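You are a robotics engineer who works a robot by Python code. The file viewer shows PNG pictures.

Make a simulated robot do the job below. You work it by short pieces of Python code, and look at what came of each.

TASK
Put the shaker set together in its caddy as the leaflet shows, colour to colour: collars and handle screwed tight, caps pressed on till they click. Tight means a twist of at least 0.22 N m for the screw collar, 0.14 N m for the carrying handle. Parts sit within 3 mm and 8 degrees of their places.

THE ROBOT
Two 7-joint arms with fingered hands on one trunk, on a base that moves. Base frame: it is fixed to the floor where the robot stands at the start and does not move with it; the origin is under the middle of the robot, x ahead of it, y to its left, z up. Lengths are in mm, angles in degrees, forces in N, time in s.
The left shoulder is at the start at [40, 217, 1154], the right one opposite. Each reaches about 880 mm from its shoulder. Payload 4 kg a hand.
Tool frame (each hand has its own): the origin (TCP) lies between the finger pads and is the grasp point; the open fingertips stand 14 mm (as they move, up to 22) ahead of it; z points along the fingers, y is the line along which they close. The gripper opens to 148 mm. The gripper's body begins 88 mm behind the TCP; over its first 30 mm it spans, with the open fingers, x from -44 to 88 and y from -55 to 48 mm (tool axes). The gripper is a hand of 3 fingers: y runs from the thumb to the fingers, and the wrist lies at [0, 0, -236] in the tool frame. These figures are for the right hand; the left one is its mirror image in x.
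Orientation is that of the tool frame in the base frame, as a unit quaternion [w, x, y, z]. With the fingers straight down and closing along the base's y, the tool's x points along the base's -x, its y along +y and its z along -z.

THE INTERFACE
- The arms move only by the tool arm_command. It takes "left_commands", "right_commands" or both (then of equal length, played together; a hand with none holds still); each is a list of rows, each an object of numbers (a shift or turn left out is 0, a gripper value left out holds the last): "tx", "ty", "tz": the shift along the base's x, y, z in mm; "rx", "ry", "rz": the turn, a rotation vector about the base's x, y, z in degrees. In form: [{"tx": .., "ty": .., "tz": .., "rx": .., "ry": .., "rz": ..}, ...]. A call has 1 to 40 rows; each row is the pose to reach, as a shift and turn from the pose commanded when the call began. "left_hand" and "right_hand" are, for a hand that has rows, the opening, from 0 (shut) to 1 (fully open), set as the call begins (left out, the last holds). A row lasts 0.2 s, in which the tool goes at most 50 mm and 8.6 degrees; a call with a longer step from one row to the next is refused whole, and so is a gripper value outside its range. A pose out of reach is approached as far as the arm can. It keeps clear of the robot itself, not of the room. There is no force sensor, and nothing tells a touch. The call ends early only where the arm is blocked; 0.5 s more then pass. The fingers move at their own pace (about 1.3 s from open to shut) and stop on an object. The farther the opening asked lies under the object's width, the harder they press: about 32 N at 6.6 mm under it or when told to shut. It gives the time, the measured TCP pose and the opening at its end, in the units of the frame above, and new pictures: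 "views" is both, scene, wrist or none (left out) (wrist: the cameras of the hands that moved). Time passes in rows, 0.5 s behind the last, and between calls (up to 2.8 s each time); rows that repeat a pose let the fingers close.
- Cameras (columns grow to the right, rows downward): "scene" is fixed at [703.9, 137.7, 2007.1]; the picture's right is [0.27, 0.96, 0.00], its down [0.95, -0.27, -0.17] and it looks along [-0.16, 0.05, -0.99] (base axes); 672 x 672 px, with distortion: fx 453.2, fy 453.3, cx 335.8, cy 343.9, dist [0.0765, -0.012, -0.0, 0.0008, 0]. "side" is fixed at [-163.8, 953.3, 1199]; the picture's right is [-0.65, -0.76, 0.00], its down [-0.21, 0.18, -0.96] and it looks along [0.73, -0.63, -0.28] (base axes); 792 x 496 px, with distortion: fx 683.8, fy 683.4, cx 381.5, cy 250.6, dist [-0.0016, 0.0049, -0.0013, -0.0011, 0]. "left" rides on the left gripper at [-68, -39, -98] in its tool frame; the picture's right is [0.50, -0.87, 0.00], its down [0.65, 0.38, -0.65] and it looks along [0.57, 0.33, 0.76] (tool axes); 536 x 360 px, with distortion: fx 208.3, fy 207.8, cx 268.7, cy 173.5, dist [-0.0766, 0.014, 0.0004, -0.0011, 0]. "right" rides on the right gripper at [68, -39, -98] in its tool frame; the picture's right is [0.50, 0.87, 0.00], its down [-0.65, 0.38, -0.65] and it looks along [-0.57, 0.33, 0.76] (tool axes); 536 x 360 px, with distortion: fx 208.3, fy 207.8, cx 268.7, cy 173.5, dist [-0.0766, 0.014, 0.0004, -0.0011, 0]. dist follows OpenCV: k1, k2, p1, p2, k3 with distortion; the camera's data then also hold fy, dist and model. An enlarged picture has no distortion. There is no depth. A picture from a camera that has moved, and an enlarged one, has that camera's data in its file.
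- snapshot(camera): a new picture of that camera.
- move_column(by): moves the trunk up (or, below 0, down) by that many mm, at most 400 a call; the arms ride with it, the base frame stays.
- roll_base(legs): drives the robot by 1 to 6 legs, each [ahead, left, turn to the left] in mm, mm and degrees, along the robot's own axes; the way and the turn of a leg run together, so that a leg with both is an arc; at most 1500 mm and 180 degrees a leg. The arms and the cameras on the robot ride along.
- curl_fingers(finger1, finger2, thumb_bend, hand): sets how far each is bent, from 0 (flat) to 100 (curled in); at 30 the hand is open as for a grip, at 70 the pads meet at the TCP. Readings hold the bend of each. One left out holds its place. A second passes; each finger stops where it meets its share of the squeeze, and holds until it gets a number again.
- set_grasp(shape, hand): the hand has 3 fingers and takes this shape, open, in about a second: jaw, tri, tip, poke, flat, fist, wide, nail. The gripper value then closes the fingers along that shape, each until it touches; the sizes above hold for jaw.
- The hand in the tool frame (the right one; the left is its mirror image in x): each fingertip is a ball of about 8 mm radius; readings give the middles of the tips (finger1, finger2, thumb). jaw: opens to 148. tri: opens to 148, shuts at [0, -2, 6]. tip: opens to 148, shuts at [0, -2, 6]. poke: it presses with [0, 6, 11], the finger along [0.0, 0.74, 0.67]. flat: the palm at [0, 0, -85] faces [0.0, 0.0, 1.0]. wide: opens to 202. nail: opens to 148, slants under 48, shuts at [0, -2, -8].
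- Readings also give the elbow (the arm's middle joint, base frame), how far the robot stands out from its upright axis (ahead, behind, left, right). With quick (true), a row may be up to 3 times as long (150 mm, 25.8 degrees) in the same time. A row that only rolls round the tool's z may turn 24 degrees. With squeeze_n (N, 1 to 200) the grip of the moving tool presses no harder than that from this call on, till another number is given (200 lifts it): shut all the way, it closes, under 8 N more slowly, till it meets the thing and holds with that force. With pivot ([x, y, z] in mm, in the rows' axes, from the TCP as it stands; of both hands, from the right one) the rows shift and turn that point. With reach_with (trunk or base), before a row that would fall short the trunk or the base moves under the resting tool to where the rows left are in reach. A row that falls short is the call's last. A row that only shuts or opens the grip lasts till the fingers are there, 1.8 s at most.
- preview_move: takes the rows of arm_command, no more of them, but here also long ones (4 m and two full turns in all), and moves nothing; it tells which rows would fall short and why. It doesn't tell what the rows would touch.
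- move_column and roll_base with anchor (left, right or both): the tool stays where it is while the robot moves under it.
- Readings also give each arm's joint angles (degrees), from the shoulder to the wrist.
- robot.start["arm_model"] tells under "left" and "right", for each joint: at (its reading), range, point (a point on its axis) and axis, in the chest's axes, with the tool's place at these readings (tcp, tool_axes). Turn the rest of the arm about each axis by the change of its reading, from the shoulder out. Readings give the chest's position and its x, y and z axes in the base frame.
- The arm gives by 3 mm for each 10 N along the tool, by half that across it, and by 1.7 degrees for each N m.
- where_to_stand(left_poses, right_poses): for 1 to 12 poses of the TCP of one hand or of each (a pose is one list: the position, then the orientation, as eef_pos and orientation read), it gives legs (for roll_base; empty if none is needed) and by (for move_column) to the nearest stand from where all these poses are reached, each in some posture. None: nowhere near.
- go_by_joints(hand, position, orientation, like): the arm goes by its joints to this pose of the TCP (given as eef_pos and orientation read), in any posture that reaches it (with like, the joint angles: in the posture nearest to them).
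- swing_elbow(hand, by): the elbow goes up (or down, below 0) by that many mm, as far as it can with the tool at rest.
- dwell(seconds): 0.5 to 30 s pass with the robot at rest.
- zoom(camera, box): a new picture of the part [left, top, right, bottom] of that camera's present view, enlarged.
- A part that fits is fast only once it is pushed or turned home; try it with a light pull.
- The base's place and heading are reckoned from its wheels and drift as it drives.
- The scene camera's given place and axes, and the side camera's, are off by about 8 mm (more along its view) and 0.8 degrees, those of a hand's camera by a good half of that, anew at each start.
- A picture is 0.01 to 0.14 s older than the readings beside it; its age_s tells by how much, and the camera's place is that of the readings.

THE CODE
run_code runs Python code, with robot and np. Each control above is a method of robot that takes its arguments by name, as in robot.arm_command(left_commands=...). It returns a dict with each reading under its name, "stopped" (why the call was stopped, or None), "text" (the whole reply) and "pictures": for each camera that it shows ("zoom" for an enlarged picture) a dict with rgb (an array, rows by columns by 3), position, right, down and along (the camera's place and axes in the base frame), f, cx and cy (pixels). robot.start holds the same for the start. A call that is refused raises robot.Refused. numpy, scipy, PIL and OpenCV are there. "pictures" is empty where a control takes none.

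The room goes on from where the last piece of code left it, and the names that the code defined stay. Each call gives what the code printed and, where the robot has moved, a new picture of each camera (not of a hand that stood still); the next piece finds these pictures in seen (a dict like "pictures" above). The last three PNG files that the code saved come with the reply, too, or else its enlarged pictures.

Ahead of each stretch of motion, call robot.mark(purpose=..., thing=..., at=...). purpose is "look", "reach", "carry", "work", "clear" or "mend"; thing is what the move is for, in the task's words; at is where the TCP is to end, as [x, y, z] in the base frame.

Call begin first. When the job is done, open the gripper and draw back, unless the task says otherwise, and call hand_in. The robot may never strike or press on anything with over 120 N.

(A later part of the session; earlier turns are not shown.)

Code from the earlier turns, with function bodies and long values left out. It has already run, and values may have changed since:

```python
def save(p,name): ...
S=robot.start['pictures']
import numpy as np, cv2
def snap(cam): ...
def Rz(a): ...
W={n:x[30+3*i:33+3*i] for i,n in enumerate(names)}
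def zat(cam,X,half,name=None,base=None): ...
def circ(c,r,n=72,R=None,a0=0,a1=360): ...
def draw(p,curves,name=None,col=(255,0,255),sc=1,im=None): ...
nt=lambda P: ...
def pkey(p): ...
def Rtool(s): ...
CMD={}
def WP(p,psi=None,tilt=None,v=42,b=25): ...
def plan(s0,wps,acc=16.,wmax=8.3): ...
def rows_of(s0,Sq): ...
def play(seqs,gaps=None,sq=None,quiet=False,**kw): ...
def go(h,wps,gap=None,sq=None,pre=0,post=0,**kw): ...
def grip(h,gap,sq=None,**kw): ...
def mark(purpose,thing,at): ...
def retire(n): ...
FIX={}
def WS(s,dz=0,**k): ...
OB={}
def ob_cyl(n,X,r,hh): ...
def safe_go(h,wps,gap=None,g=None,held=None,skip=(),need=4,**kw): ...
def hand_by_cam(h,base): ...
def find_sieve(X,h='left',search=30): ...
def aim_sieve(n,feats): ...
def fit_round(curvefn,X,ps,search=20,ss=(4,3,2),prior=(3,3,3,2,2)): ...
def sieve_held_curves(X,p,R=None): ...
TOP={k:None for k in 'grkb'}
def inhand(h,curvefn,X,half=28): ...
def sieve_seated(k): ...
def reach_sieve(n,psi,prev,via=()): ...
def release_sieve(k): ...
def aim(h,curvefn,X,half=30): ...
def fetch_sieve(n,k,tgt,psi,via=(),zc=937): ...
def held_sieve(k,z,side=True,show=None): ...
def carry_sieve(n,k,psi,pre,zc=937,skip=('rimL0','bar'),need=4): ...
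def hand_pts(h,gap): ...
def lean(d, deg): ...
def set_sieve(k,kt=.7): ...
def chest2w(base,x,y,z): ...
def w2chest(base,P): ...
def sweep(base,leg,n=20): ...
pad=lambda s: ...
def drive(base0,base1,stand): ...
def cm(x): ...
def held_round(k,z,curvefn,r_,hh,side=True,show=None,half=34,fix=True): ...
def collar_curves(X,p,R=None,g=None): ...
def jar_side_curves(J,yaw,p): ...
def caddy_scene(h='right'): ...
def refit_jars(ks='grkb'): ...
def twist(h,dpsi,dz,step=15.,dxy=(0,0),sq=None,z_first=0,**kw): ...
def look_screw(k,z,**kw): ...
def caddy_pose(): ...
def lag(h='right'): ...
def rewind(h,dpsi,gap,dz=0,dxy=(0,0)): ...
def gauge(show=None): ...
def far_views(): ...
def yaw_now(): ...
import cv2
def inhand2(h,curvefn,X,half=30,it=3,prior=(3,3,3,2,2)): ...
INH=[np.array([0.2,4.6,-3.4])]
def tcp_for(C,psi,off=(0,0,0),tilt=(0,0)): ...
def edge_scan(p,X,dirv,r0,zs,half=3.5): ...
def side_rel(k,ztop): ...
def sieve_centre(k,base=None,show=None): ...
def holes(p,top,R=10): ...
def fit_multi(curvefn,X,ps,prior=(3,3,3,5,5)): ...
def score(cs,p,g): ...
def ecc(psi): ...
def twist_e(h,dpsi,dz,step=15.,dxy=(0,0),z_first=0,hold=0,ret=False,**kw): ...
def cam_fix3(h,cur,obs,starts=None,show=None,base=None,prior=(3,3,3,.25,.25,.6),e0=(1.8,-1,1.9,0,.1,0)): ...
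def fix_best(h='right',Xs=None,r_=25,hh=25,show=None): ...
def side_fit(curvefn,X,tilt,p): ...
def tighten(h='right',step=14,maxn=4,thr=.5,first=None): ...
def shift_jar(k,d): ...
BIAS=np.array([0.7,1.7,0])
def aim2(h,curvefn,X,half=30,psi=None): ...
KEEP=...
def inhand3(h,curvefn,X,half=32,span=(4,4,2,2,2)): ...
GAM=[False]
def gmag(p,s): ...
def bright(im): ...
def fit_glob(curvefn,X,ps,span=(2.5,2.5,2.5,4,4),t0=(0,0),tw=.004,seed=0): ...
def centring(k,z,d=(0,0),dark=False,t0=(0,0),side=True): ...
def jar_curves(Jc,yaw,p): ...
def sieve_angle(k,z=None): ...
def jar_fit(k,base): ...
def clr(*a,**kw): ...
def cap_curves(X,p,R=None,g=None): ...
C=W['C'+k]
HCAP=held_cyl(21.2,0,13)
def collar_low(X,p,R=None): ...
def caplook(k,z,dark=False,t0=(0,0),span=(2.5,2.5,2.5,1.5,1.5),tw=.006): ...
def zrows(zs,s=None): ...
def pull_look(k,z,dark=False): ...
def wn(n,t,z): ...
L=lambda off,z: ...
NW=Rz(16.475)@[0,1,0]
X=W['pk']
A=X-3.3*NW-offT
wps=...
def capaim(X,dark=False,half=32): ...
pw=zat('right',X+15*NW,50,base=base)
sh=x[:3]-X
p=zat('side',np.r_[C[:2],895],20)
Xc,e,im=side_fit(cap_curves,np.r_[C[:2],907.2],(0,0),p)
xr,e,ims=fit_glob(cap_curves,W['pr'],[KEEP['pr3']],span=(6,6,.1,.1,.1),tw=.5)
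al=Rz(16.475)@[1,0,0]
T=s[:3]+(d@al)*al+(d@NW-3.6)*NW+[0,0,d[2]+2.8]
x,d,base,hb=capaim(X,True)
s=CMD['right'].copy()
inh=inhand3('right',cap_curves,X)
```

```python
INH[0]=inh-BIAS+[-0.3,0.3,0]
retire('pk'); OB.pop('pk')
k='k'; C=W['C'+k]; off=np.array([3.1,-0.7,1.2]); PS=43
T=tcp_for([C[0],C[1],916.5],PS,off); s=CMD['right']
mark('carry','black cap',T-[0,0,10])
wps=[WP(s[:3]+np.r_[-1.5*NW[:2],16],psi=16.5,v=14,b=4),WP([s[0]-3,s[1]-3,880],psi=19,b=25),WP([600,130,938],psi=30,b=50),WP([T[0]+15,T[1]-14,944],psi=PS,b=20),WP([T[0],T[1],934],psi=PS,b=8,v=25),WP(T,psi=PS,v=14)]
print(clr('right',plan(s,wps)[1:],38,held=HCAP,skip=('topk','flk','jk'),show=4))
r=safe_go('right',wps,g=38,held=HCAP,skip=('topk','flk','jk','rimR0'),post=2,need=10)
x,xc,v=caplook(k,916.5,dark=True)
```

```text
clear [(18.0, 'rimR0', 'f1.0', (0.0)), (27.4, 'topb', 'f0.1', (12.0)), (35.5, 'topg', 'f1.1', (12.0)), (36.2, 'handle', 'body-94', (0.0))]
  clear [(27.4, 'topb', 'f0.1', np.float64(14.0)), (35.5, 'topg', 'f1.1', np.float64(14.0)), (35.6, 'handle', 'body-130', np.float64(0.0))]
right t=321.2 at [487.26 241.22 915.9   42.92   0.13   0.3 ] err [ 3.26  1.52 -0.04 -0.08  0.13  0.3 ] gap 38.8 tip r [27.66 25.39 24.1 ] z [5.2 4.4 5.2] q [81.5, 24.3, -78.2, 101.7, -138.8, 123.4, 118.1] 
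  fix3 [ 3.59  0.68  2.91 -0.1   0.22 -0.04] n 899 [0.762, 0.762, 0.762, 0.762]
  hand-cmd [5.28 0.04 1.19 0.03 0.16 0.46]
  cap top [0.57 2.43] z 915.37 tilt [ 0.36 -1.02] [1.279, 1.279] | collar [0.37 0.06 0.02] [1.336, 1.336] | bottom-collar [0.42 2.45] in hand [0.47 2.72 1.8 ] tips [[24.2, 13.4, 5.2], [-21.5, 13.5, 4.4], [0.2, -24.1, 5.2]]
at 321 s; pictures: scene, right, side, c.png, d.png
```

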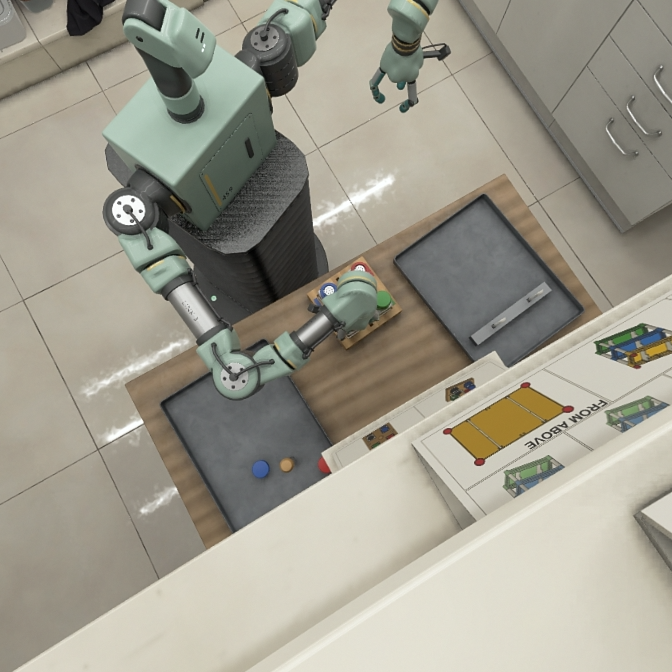

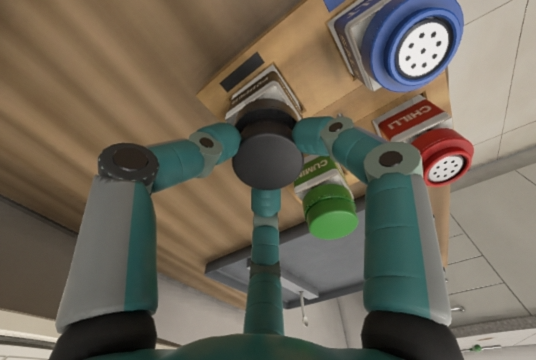

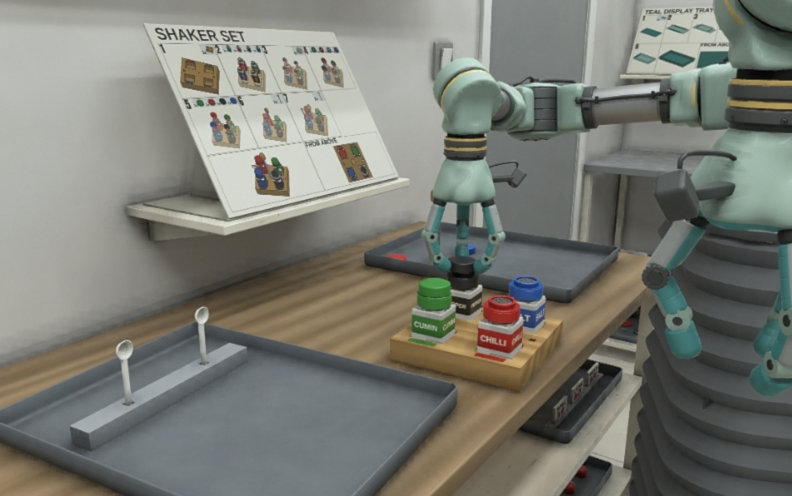

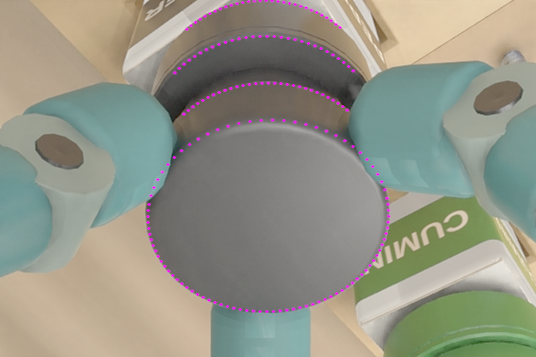

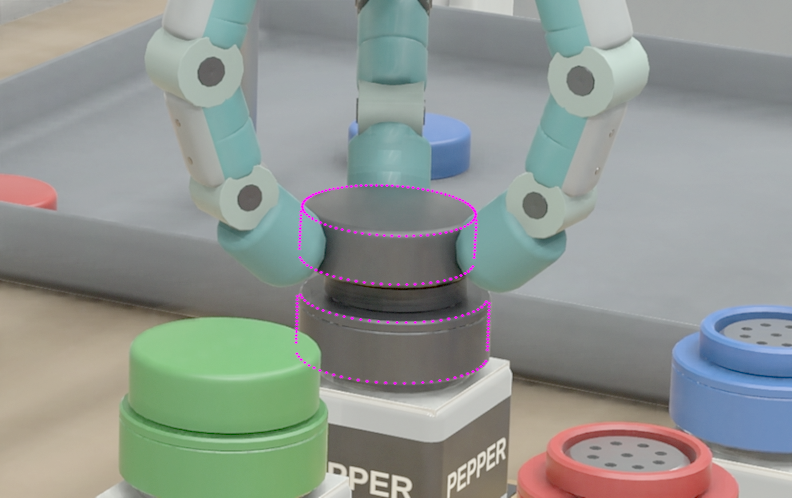

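```python
s=CMD['right'].copy(); d=np.array([-0.55,-2.2,0,0,-0.3,0.7])
r=play({'right':np.array([s+d*f-[0,0,dz,0,0,0] for f,dz in ((.7,0.2),(1,0.5),(1,1.5),(1,3.5),(1,5.5),(1,7.5),(1,7.5),(1,7.5))])})
x,xc,v=caplook(k,908.5,dark=True,span=(2,2,3.5,1.5,1.5))
```

```text
right t=322.8 at [485.64 237.23 908.8   42.96  -0.49   0.3 ] err [ 2.19 -0.27  0.36 -0.04 -0.19 -0.4 ] gap 38.8 tip r [26.22 27.14 22.9 ] z [4.6 5.  4.8] q [80.9, 24.5, -78.6, 102.1, -139.0, 123.2, 118.4] 
  fix3 [ 3.02  0.89  2.36 -0.13  0.15  0.01] n 931 [0.772, 0.772, 0.772, 0.772]
  hand-cmd [ 4.63 -1.51  1.77  0.15 -0.18 -0.15]
  cap top [-0.57 -0.67] z 908.49 tilt [-0.58 -0.49] [1.342, 1.342] | collar [ 0.07 -0.08  0.05] [1.413, 1.413] | bottom-collar [-0.54 -0.71] in hand [-0.04  3.16  1.73] tips [[22.6, 13.3, 4.6], [-23.0, 14.4, 5.0], [-0.2, -22.9, 4.8]]
at 323 s; pictures: scene, right, side, c.png, d.png
```

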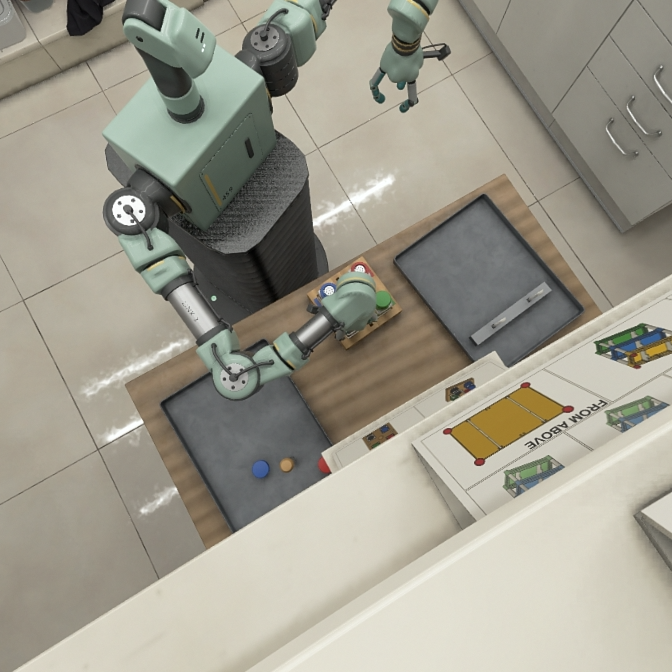

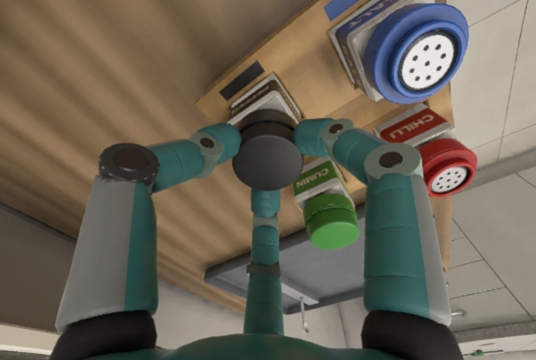

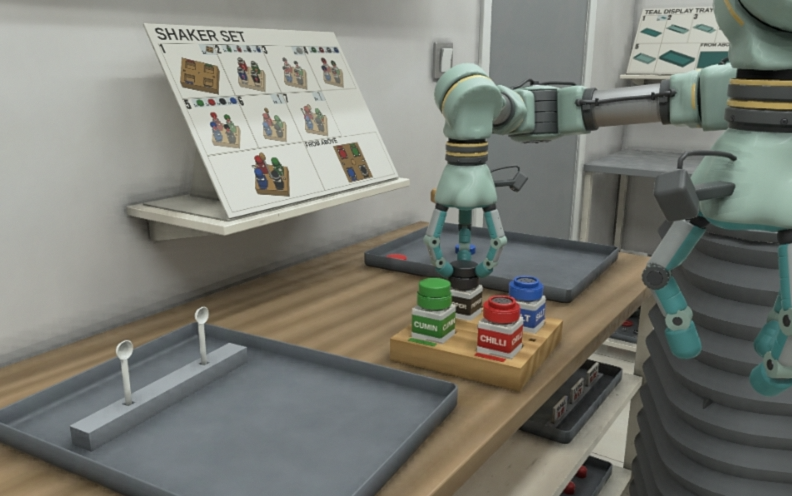

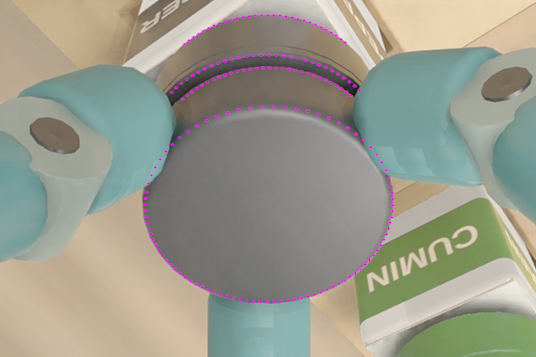

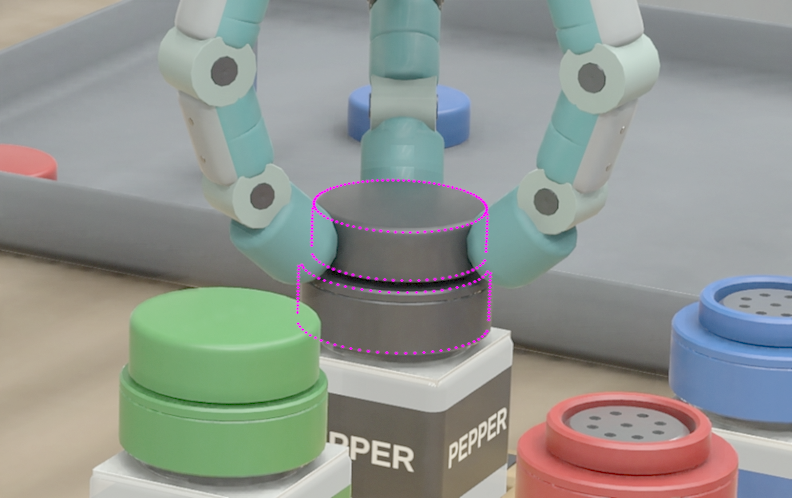

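```python
def press_cap(k,d=(0,0),dark=False,depth=9,defl=.6):
    s=CMD['right'].copy(); z0=s[2]; d=np.r_[d,0,0,0,0]
    r=play({'right':np.array([s+d-[0,0,dz,0,0,0] for dz in (2,4.5,7,depth,depth,depth)])})
    x,xc,v=caplook(k,907.3,dark=dark,span=(2,2,2,1.5,1.5)); 
    if x[2]>907.7: print('NOT HOME'); return None
    zn=z0-1.3+defl-1.5
    r=play({'right':zrows([z0-4,zn+1.5,zn+3.5,zn+3.5,zn+3.5])})
    C=W['C'+k]; S['side']=snap('side'); p=zat('side',np.r_[C[:2],895],20); GAM[0]=dark
    Xc,e,im1=side_fit(cap_curves,np.r_[C[:2],910.3],(0,0),p); Xl,e,im=side_fit(collar_low,np.r_[C[:2],Xc[2]-7],(0,0),p); GAM[0]=False
    print('  pulled: cap z',round(Xc[2],2),'collar z',round(Xl[2],2),'diff',round(Xc[2]-Xl[2],2)); im=draw(p,cap_curves(Xc,p)+collar_low(Xl,p)); save(bright(im) if dark else im,'a.png')
    return zn+3.5-(Xc[2]-907.2)
mark('work','black cap',CMD['right'][:3]-[0,0,3])
zn=press_cap('k',(0.4,0.5),dark=True); print(zn)
```

```text
right t=324.3 at [486.34 237.33 906.5   43.07  -0.27   0.39] err [ 2.49 -0.68  7.06  0.07  0.03 -0.31] gap 38.7 tip r [26.22 27.14 22.9 ] z [4.6 5.  4.8] q [80.5, 24.5, -78.6, 101.6, -139.1, 122.6, 118.1] 
  fix3 [ 3.38  0.32  2.69 -0.02  0.16 -0.04] n 909 [0.78, 0.78, 0.78, 0.78]
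  hand-cmd [ 4.95 -1.5   8.08  0.12  0.11 -0.17]
  cap top [0.24 0.01] z 907.21 tilt [-0.68 -0.43] [1.39, 1.39] | collar [ 0.5   0.32 -0.29] [1.366, 1.366] | bottom-collar [-0.17 -0.46] in hand [-0.2   3.23  0.34] tips [[22.6, 13.3, 4.6], [-23.0, 14.4, 5.0], [-0.2, -22.9, 4.8]]
right t=325.4 at [486.44 237.23 910.    42.96  -0.57   0.52] err [ 2.59 -0.78  0.26 -0.04 -0.27 -0.18] gap 38.6 tip r [26.22 27.46 22.9 ] z [4.6 4.9 4.8] q [81.1, 24.4, -78.7, 101.7, -138.8, 123.2, 118.1] 
  pulled: cap z 909.91 collar z 900.57 diff 9.34
907.0286139950543
at 325 s; pictures: scene, side, c.png, d.png, a.png
```

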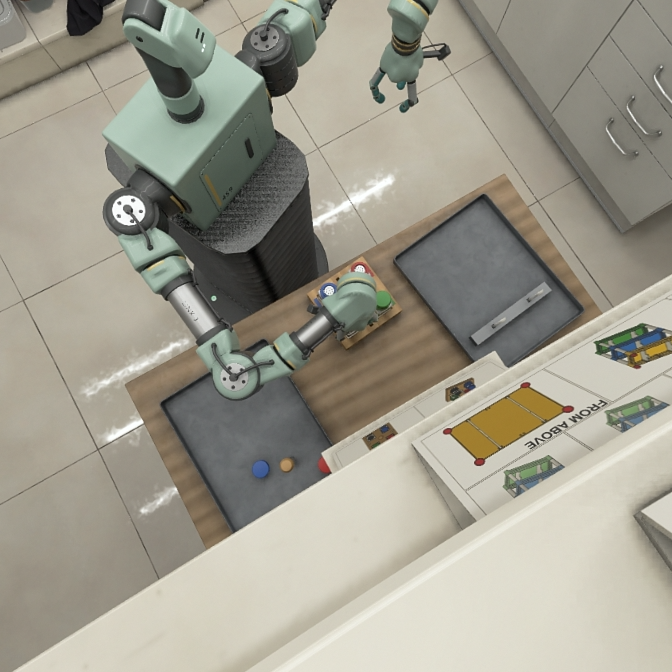

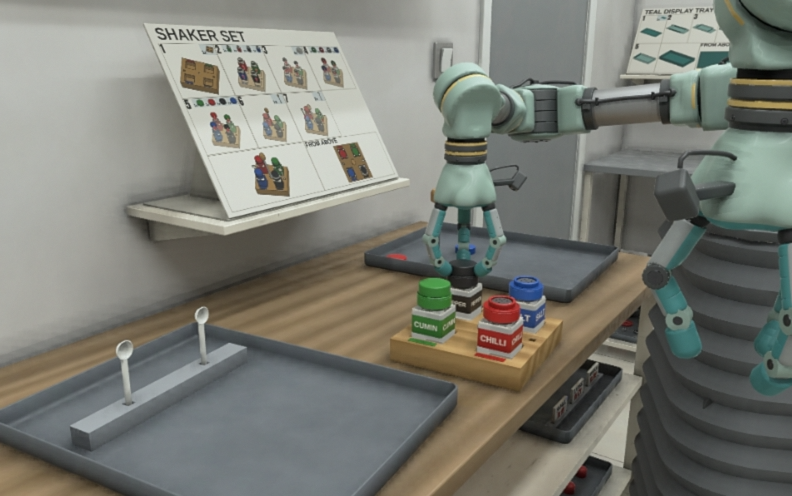

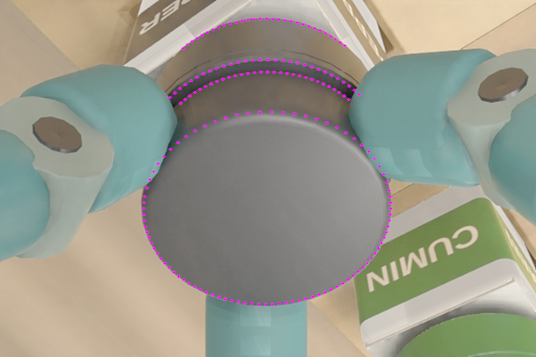

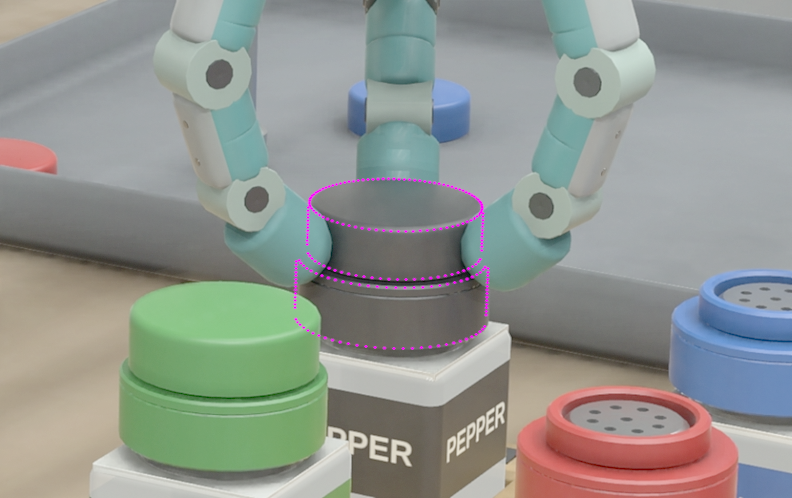

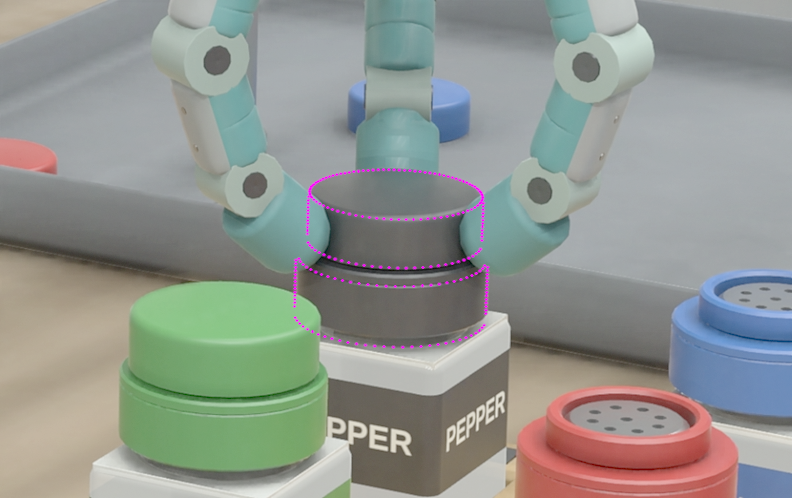

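```python
mark('clear','black cap',CMD['right'][:3]-[0,0,3])
r=play({'right':zrows([908,906.7,906.7])},quiet=True)
r=grip('right',52)
S['side']=snap('side'); p=zat('side',np.r_[C[:2],895],20); GAM[0]=True; Xc,e,im=side_fit(cap_curves,np.r_[C[:2],907.2],(0,0),p); GAM[0]=False; print('cap z',Xc[2]); save(bright(p),'a.png')
W['Pk']=np.r_[C[:2]+[0.2,0.1],907.2]; TOP['k']='cap'; ob_cyl('topk',W['Pk'],23.4,29.4)
W['pr']=np.array([810.3,80.8,816.6]); ob_cyl('pr',W['pr'],21.2,12.6); n0,t0_,_=nt(W['pr']); print(n0,t0_)
for deg in (32,38,44):
  for az in (194,184,174):
    for ps_ in (-26,-16,-36):
        tl=lean(Rz(az)@[1,0,0],deg); Sq=np.array([np.r_[wn(730,t0_,843),ps_,tl],np.r_[wn(n0-5,t0_,843),ps_,tl],np.r_[wn(n0-5,t0_,832),ps_,tl],np.r_[wn(730,t0_,832),ps_,tl]])
        if ps_==az-210: print(deg,az,ps_,clr('right',Sq,0,skip=('pr',),show=4))
```

```text
right t=327.4 at [485.45 239.24 907.3   42.96  -0.49   0.3 ] err [ 1.6   1.23  0.6  -0.04 -0.19 -0.4 ] gap 51.1 tip r [34.86 33.98 33.6 ] z [5.9 6.3 5. ] q [80.7, 24.4, -78.8, 101.6, -139.0, 122.9, 118.2] 
cap z 907.3096679687501
805.1509673869839 -121.84682891156352
32 194 -16 clear [(-3.0, 'shelf', 'body-130', (1.0)), (3.4, 'rimR0', 'f0.1', (3.0)), (6.5, 'handle', 'body-94', (1.0)), (17.9, 'leaflet', 'body-130', (1.0))]
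32 184 -26 clear [(-6.1, 'shelf', 'body-130', (1.0)), (1.5, 'rimR0', 'f0.1', (3.0)), (12.1, 'leaflet', 'body-130', (1.0)), (15.3, 'handle', 'body-94', (1.0))]
32 174 -36 clear [(-10.2, 'shelf', 'body-130', (1.2)), (0.3, 'rimR0', 'f0.1', (3.0)), (7.1, 'leaflet', 'body-130', (1.0)), (24.1, 'handle', 'body-94', (1.0))]
38 194 -16 clear [(2.7, 'rimR0', 'f0.1', (3.0)), (6.0, 'shelf', 'body-112', (1.0)), (7.4, 'handle', 'body-94', (1.0)), (30.9, 'leaflet', 'body-130', (1.0))]
38 184 -26 clear [(0.6, 'rimR0', 'f0.1', (3.0)), (3.7, 'shelf', 'body-112', (1.0)), (17.9, 'handle', 'body-94', (1.0)), (24.8, 'leaflet', 'body-130', (1.0))]
38 174 -36 clear [(-0.6, 'rimR0', 'f0.1', (3.0)), (2.5, 'shelf', 'body-130', (1.0)), (19.2, 'leaflet', 'body-130', (1.0)), (28.2, 'handle', 'body-94', (1.0))]
44 194 -16 clear [(1.1, 'rimR0', 'f0.1', (3.0)), (9.8, 'handle', 'body-94', (1.0)), (16.7, 'shelf', 'body-112', (1.0)), (40.4, 'rimR1', 'f1.0', (2.0))]
44 184 -26 clear [(-1.0, 'rimR0', 'f0.1', (3.0)), (13.8, 'shelf', 'body-112', (1.0)), (21.3, 'handle', 'body-94', (1.0)), (36.8, 'leaflet', 'body-112', (1.0))]
44 174 -36 clear [(-2.0, 'rimR0', 'f0.1', (3.0)), (11.5, 'shelf', 'body-112', (1.0)), (31.2, 'handle', 'f2.2', (1.0)), (32.6, 'leaflet', 'body-130', (1.0))]
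at 327 s; pictures: scene, right, side, a.png
```

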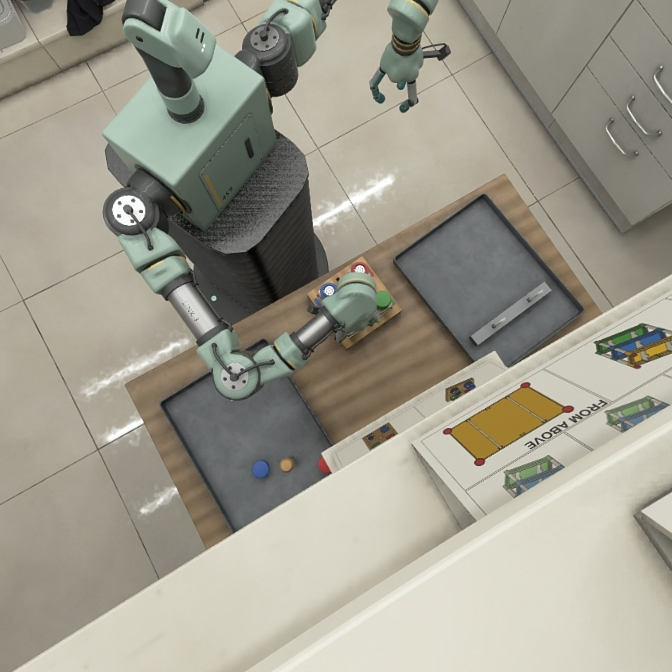

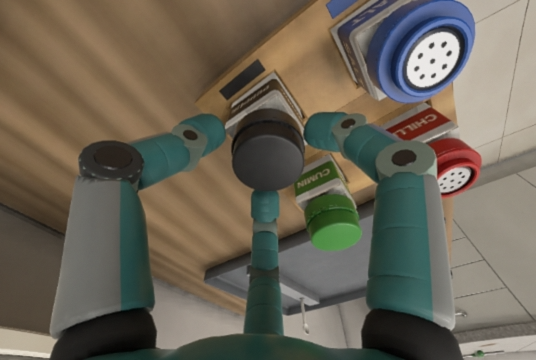

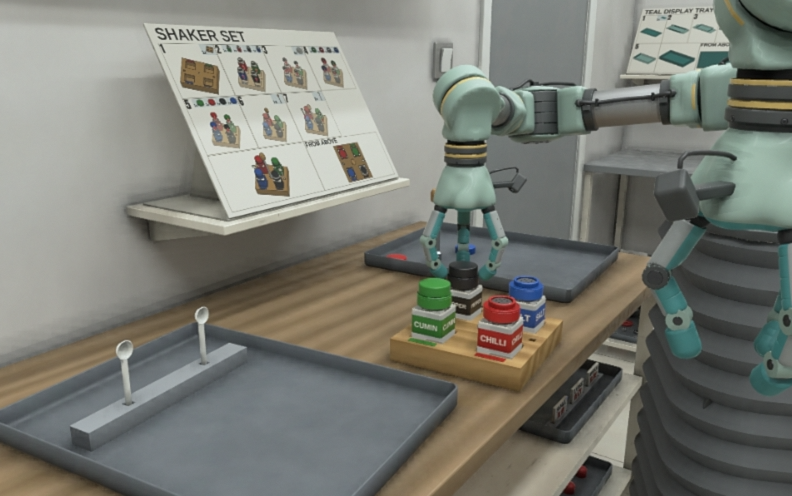

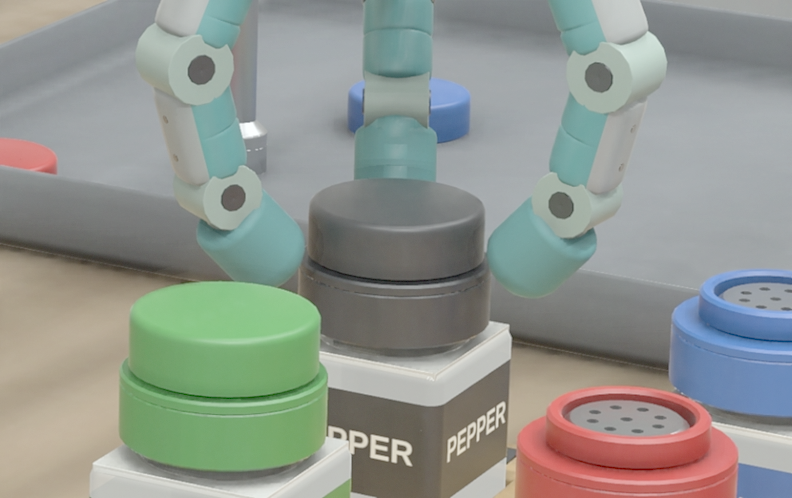

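```python
TL=lean(Rz(184)@[1,0,0],44); PSr=-24; nP,tP=n0-7,t0_-4; s=CMD['right']
offT=np.array([2.3,0.3,0.3])
drag=np.array([np.r_[wn(nP,tP,834.3),PSr,TL],np.r_[wn(760,tP-3,834.3),PSr,TL],np.r_[wn(683,-139,834.3),PSr,TL]])
print('drag',clr('right',drag,0,skip=('pr',),show=5))
wps=[WP([s[0],s[1],945],psi=40,tilt=(0,0),b=20),WP(wn(620,-20,940),psi=12,tilt=TL*.45,b=50),WP(wn(715,tP+2,872),psi=PSr,tilt=TL,b=35),WP(wn(765,tP,846),psi=PSr,tilt=TL,b=15,v=25),WP(wn(nP,tP,843),psi=PSr,tilt=TL,v=14)]
Sq=plan(s,wps); print(len(Sq),'in',clr('right',Sq[2:],0,show=6)); print('open',clr('right',Sq[:5],52,skip=('topk','flk','jk'),show=3))
print(robot.preview_move(right_commands=rows_of(s,np.vstack([Sq,drag])))['text'][:600])
print(where:=robot.start['arm_model']['right'].keys())
```

```text
drag clear [(5.1, 'rimR0', 'f0.1', (0.0)), (16.8, 'handle', 'f2.2', (0.0)), (21.9, 'shelf', 'body-112', (0.0)), (43.1, 'rimR1', 'f1.0', (0.0)), (44.4, 'leaflet', 'body-130', (0.0))]
17 in clear [(9.6, 'pr', 'f0.0', (14.0)), (11.5, 'rimR0', 'f0.1', (14.0)), (15.4, 'shelf', 'body-112', (14.0)), (16.8, 'handle', 'f2.2', (14.0)), (21.0, 'topk', 'f0.0', (0.2)), (38.4, 'flk', 'f0.0', (0.0))]
open clear [(27.2, 'topb', 'f0.1', (0.0)), (36.9, 'topg', 'f1.1', (0.0)), (37.4, 'flb', 'f0.0', (0.0))]
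right hand would fall short: row 11, 12, 13, 14, 15, 16, 17, 18, 19, 20 (row 11: joint 5, 7 at its end (1 is at the shoulder); short by 19.0 mm and 6.0 degrees; another posture of the arm reaches the last pose; with reach_with the robot looks for a place from which the rows are in reach)
right fingertips at the last pose, as now bent (base frame): [[690.0, 64.0, 817.0], [730.0, 39.0, 854.0], [697.0, 5.0, 819.0]]
dict_keys(['at', 'range', 'point', 'axis', 'slides', 'tcp', 'tool_axes'])
at 327 s; pictures: scene, side
```

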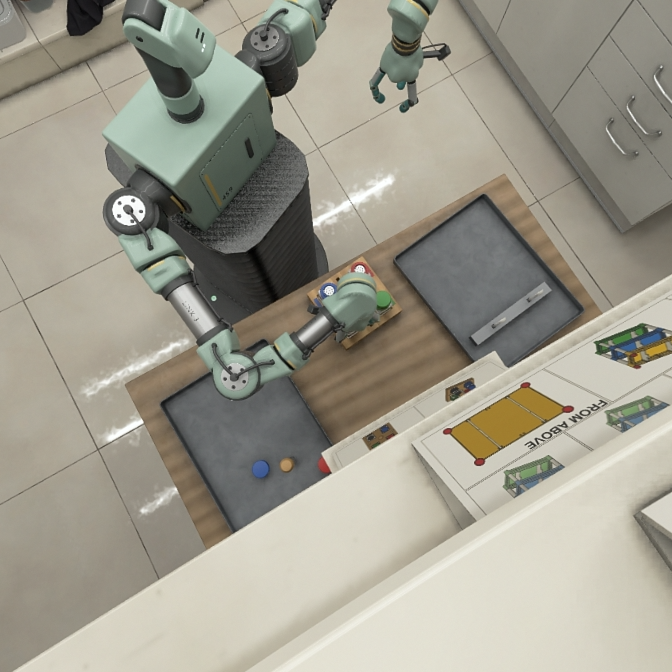

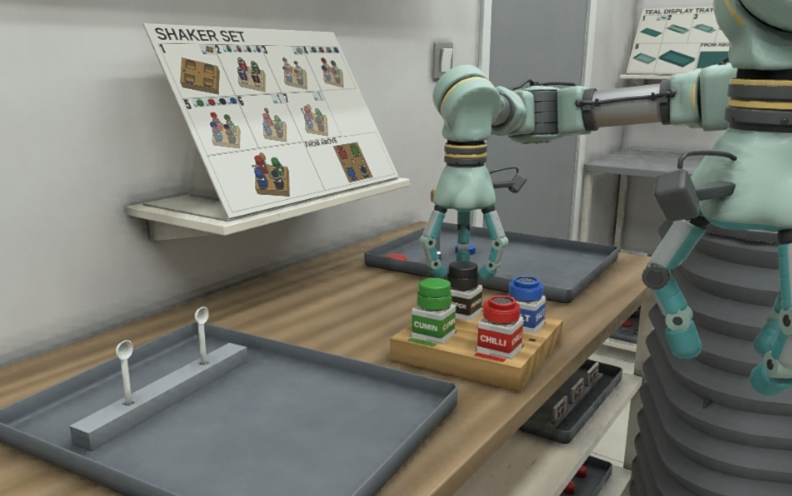

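```python
print(robot.start['arm_model']['right']['range'])
def low_pt(s):
    R=Rtool(s); best=[]
    for a in (30,150,270):
        for f_ in np.linspace(0,1,4):
            r_=9.8+f_*10.2; z_=6.5-f_*12.5; P=R@np.array([r_*np.cos(np.radians(a)),r_*np.sin(np.radians(a)),z_]); best.append((P[2]-(10 if f_==0 else 9.5),P[0],P[1],a,f_))
    best.sort(); return np.array(best[0][1:3]+(best[0][0],))
for az,deg in ((184,44),(178,44),(184,40)):
  TL=lean(Rz(az)@[1,0,0],deg)
  for PSr in (0,20,34,50,216,276):
    lp=low_pt(np.r_[0,0,0,PSr,TL]); P0=wn(n0-5,t0_-2,816.6)-lp; P1=wn(683,-139,816.6)-lp
    drag=np.array([np.r_[P0,PSr,TL],np.r_[P1,PSr,TL]])
    way=np.array([np.r_[s[0],s[1],945,43,0,0],np.r_[wn(620,-20,940),(43+PSr)/2,TL*.45],np.r_[wn(715,tP,872),PSr,TL],np.r_[P0+[0,0,8],PSr,TL]])
    print(az,deg,PSr,lp.round(1),clr('right',drag,0,skip=('pr',),show=3),robot.preview_move(right_commands=rows_of(s,np.vstack([way,drag])))['text'].split('\n')[0][:110])
```

```text
[[-66.0, 170.0], [-23.0, 147.0], [-147.0, 147.0], [2.0, 144.0], [-164.0, 164.0], [-164.0, 164.0], [-172.0, 172.0]]
184 44 0 [ -1.7   5.4 -20.3] clear [(7.7, 'handle', 'f2.2', (0.0)), (9.7, 'rimR0', 'f0.1', (0.0)), (18.9, 'shelf', 'body-112', (0.0))] right hand would fall short: row 3, 4, 6 (row 3: joint 5, 7 at its end (1 is at the shoulder); short by 27.0 m
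184 44 20 [ -2.5   2.2 -21.3] clear [(5.9, 'handle', 'f2.2', (0.2)), (14.4, 'rimR0', 'f0.2', (0.0)), (17.1, 'shelf', 'body-112', (0.0))] right hand would fall short: row 6 (row 6: joint 5, 7 at its end (1 is at the shoulder); short by 60.0 mm and 
184 44 34 [ -2.5  -0.2 -21.5] clear [(9.8, 'handle', 'f2.2', (0.2)), (16.1, 'shelf', 'body-112', (0.0)), (20.9, 'rimR0', 'f0.2', (0.0))] right hand would fall short: row 6 (row 6: joint 3, 5 at its end (1 is at the shoulder); short by 42.0 mm and 
184 44 50 [ -2.1  -2.9 -21.2] clear [(16.1, 'shelf', 'body-112', (0.0)), (16.2, 'rimR0', 'f1.1', (0.0)), (19.6, 'handle', 'f2.2', (0.2))] right hand would fall short: row 6 (row 6: joint 3, 5 at its end (1 is at the shoulder); short by 42.0 mm and 
184 44 216 [  0.2   8.3 -18.3] clear [(8.9, 'shelf', 'cam', (0.0)), (10.9, 'handle', 'f1.2', (0.0)), (11.8, 'rimR0', 'f2.1', (0.0))] right hand would fall short: row 6 (row 6: joint 3, 5 at its end (1 is at the shoulder); short by 51.0 mm and 
184 44 276 [ -2.5  -0.5 -21.5] clear [(10.8, 'handle', 'f1.2', (0.2)), (16.1, 'shelf', 'body-112', (0.0)), (21.9, 'rimR0', 'f2.2', (0.0))] right hand would fall short: row 6 (row 6: joint 3, 5 at its end (1 is at the shoulder); short by 41.0 mm and 
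178 44 0 [ -1.5   4.7 -20.7] clear [(7.5, 'rimR0', 'f0.2', (0.0)), (11.2, 'handle', 'f2.2', (0.0)), (16.9, 'shelf', 'body-112', (0.0))] right hand would fall short: row 3, 4, 6 (row 3: joint 5, 7 at its end (1 is at the shoulder); short by 19.0 m
178 44 20 [ -2.4   1.4 -21.4] clear [(10.2, 'handle', 'f2.2', (0.2)), (12.2, 'rimR0', 'f0.2', (0.0)), (15.4, 'shelf', 'body-112', (0.0))] right hand would fall short: row 6 (row 6: joint 5, 7 at its end (1 is at the shoulder); short by 39.0 mm and 
178 44 34 [ -2.5  -0.9 -21.4] clear [(14.4, 'handle', 'f2.2', (0.2)), (15.0, 'shelf', 'body-112', (0.0)), (18.7, 'rimR0', 'f0.2', (0.0))] right hand would fall short: row 6 (row 6: joint 3, 5 at its end (1 is at the shoulder); short by 20.0 mm and 
178 44 50 [ -2.1  -3.6 -21. ] clear [(13.7, 'rimR0', 'f1.1', (0.0)), (15.3, 'shelf', 'body-130', (0.0)), (19.6, 'handle', 'cam', (0.0))] right hand would fall short: row 6 (row 6: joint 3, 5 at its end (1 is at the shoulder); short by 12.0 mm and 
178 44 216 [  0.4   7.7 -18.9] clear [(9.4, 'rimR0', 'f2.1', (0.0)), (13.9, 'shelf', 'cam', (0.0)), (14.3, 'handle', 'f1.2', (0.0))] right hand would fall short: row 6 (row 6: joint 3, 5 at its end (1 is at the shoulder); short by 31.0 mm and 
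178 44 276 [ -2.5  -1.3 -21.4] clear [(15.0, 'shelf', 'body-112', (0.0)), (15.4, 'handle', 'f1.2', (0.2)), (19.7, 'rimR0', 'f2.2', (0.0))] right hand would fall short: row 6 (row 6: joint 3, 5 at its end (1 is at the shoulder); short by 19.0 mm and 
184 40 0 [ -2.4   5.3 -20.2] clear [(8.0, 'handle', 'f2.2', (0.2)), (10.7, 'shelf', 'body-130', (0.0)), (12.0, 'rimR0', 'f0.1', (0.0))] right hand would fall short: row 6 (row 6: joint 5, 7 at its end (1 is at the shoulder); short by 60.0 mm and 
184 40 20 [ -3.3   2.1 -21.1] clear [(4.4, 'handle', 'f2.2', (0.2)), (8.8, 'shelf', 'body-130', (0.0)), (16.9, 'rimR0', 'f0.2', (0.0))] right hand would fall short: row 6 (row 6: joint 5, 7 at its end (1 is at the shoulder); short by 11.0 mm and 
184 40 34 [ -3.3  -0.2 -21.3] clear [(8.2, 'shelf', 'body-130', (0.0)), (9.5, 'handle', 'f2.2', (0.2)), (22.8, 'rimR0', 'f0.1', (0.0))] every row is in reach
184 40 50 [ -2.8  -2.9 -21. ] clear [(8.0, 'shelf', 'body-130', (0.0)), (13.3, 'handle', 'cam', (0.0)), (16.3, 'rimR0', 'f1.1', (0.0))] every row is in reach
184 40 216 [ -0.4   8.3 -18.3] clear [(6.1, 'shelf', 'cam', (0.0)), (9.5, 'handle', 'body-94', (0.0)), (14.2, 'rimR0', 'f2.1', (0.0))] right hand would fall short: row 6 (row 6: joint 3, 5 at its end (1 is at the shoulder); short by 9.0 mm and 1
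184 40 276 [ -3.3  -0.6 -21.3] clear [(8.0, 'shelf', 'body-130', (0.0)), (10.6, 'handle', 'f1.2', (0.2)), (22.8, 'rimR0', 'f0.1', (0.0))] every row is in reach
at 327 s; pictures: scene, side
```

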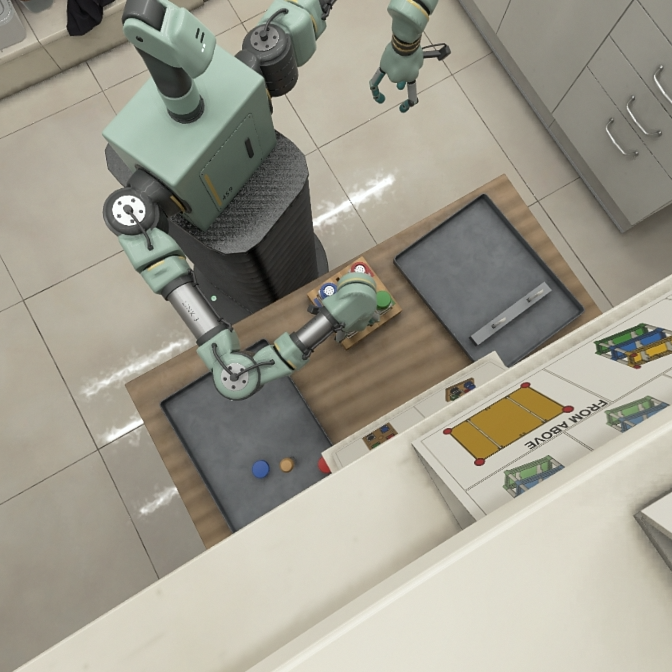

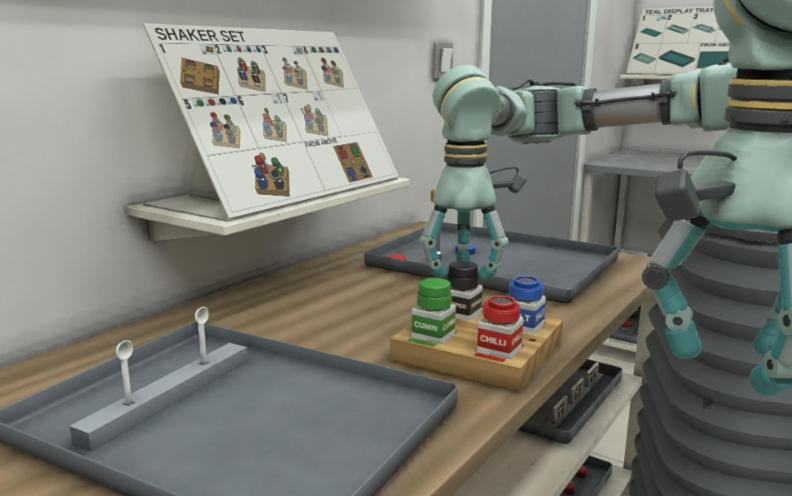

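```python
AZ=179; PSr=42
def lean_state(n,t,z,deg,psi=PSr):
    tl=lean(Rz(AZ)@[1,0,0],deg); lp=low_pt(np.r_[0,0,0,psi,tl]); return np.r_[wn(n,t,z)-lp-offT,psi,tl]
def true_of(Sq): return np.array(Sq)+np.r_[offT,0,0,0]
nP,tP=n0-5,t0_-2
pre=lean_state(nP,tP,816.6+7,42)
wps=[WP([s[0],s[1],945],psi=43,tilt=(0,0),b=20),WP(wn(620,-10,942),psi=PSr,tilt=pre[4:]*.35,b=50),WS(lean_state(715,tP+8,850,34),b=35),WS(lean_state(768,tP,828,42),b=15,v=25),WS(pre,v=14)]
Sq=plan(s,wps); print(len(Sq),'in',clr('right',true_of(Sq[2:]),0,show=6))
ns=np.r_[nP,nP-3,nP-10,nP-22,nP-37,nP-53,nP-70,nP-86,nP-100,nP-110,nP-115]
fr=(nP-ns)/115; dg=np.interp(fr,[0,.25,1],[42,40,20]); ts=tP+np.interp(fr,[0,.3,1],[0,-2,-14])
DR=np.array([lean_state(a,b,816.6-2.5,c) for a,b,c in zip(ns,ts,dg)])
print('drag',clr('right',true_of(DR)+[0,0,2.5,0,0,0],0,skip=('pr',),show=5))
print(robot.preview_move(right_commands=rows_of(s,np.vstack([Sq,DR])))['text'][:400]); print(Sq.round(0)); print(DR.round(1))
```

```text
15 in clear [(5.9, 'shelf', 'body-112', (12.0)), (8.2, 'pr', 'f0.0', (12.0)), (17.8, 'handle', 'f2.2', (9.2)), (21.8, 'topk', 'f0.0', (0.0)), (24.2, 'rimR0', 'f1.1', (12.0)), (27.2, 'leaflet', 'body-130', (12.0))]
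drag clear [(10.8, 'shelf', 'body-130', (0.0)), (15.2, 'handle', 'f2.2', (5.0)), (18.1, 'rimR0', 'f1.1', (0.0)), (30.6, 'leaflet', 'body-130', (0.0)), (39.6, 'rimR1', 'f1.0', (0.0))]
every row is in reach
right fingertips at the last pose, as now bent (base frame): [[679.0, 31.0, 816.0], [719.0, 71.0, 831.0], [732.0, 14.0, 836.0]]
[[484. 238. 921.  43.  -0.   0.]
 [488. 235. 940.  43.  -0.  -0.]
 [503. 223. 945.  43.  -0.  -2.]
 [526. 204. 944.  43.  -0.  -5.]
 [558. 178. 943.  42.  -0.  -9.]
 [590. 153. 940.  42.  -0. -13.]
 [622. 130. 930.  42.  -0. -18.]
 [653. 110. 913.  42.  -0. -23.]
 [683.  90. 895.  42.  -0. -27.]
 [713.  72. 877.  42.  -1. -32.]
 [741.  66. 864.  42.  -1. -37.]
 [763.  68. 854.  42.  -1. -40.]
 [782.  71. 848.  42.  -1. -42.]
 [796.  74. 846.  42.  -1. -42.]
 [807.  77. 845.  42.  -1. -42.]]
[[806.7  76.7 835.   42.   -0.7 -42. ]
 [803.9  75.8 835.   42.   -0.7 -41.8]
 [797.3  73.7 835.   42.   -0.7 -41.3]
 [786.   70.1 834.9  42.   -0.7 -40.5]
 [772.2  65.3 834.8  42.   -0.7 -38.1]
 [757.9  59.1 834.6  42.   -0.6 -34.4]
 [742.8  52.5 834.2  42.   -0.5 -30.4]
 [728.5  46.3 833.9  42.   -0.5 -26.7]
 [716.   40.8 833.6  42.   -0.4 -23.5]
 [707.1  36.9 833.3  42.   -0.4 -21.2]
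 [702.6  35.  833.2  42.   -0.3 -20. ]]
at 327 s; pictures: scene, side
```

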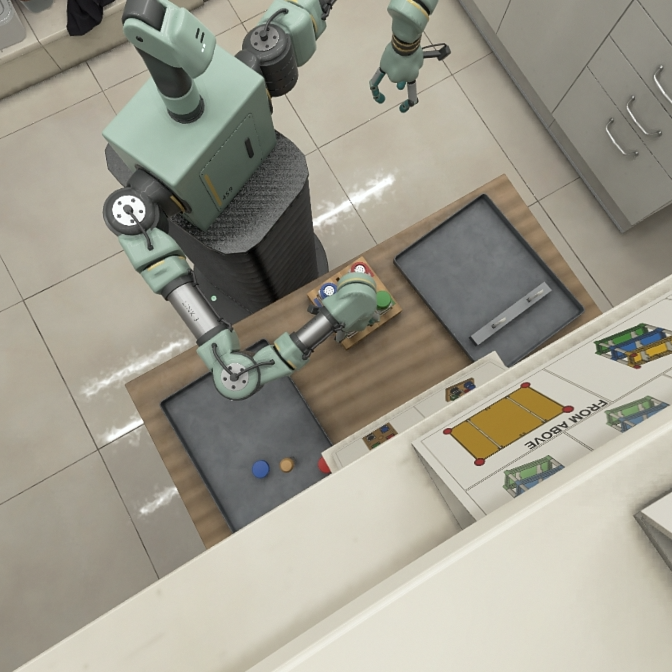

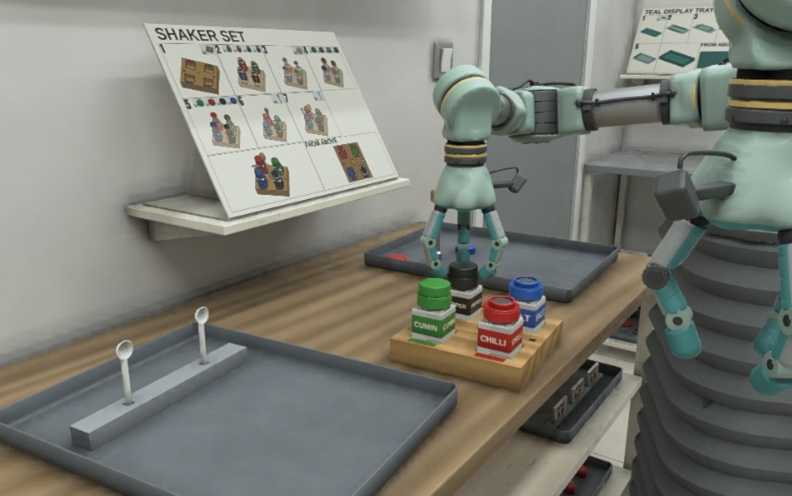

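```python
pre=lean_state(nP,tP,816.6+6,44); mid=lean_state(762,tP,826,44)
mark('reach','red cap',pre[:3]-[0,0,6])
r=play({'right':zrows([920,936])},quiet=True)
s=CMD['right']
wps=[WP([s[0]+15,s[1]-12,944],psi=43,tilt=(0,-2),b=20),WP(wn(620,-10,942),psi=PSr,tilt=pre[4:]*.35,b=50),WS(lean_state(715,tP+8,848,35),b=30),WS(mid,v=22)]
print(robot.preview_move(right_commands=rows_of(s,np.vstack([plan(s,wps),pre])))['text'][:200])
r=safe_go('right',wps,gap=0,sq=20,post=2,need=10); print(r['right_elbow'])
S['side']=snap('side'); a=zat('side',wn(750,-122,890),95); save(a,'a.png'); save(zat('scene',wn(740,-140,900),100),'b.png')
```

```text
every row is in reach
right fingertips at the last pose, as now bent (base frame): [[792.0, 73.0, 816.0], [823.0, 113.0, 846.0], [832.0, 56.0, 856.0]]
  clear [(13.2, 'topk', 'f1.0', np.float64(0.0)), (21.2, 'handle', 'f2.2', np.float64(10.5)), (21.7, 'pr', 'f1.0', np.float64(11.0))]
right t=331.8 at [771.06  67.21 846.7   42.14  -0.79 -44.05] err [ 1.75 -0.17 -0.31  0.14 -0.02 -0.06] gap 0.1 tip r [7.03 7.38 3.51] z [7.2 5.1 6.1] q [97.4, 46.5, -126.4, 102.9, -163.4, 83.6, 138.3] 
[590.9, -167.0, 1160.0]
at 332 s; pictures: scene, right, side, a.png, b.png
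```

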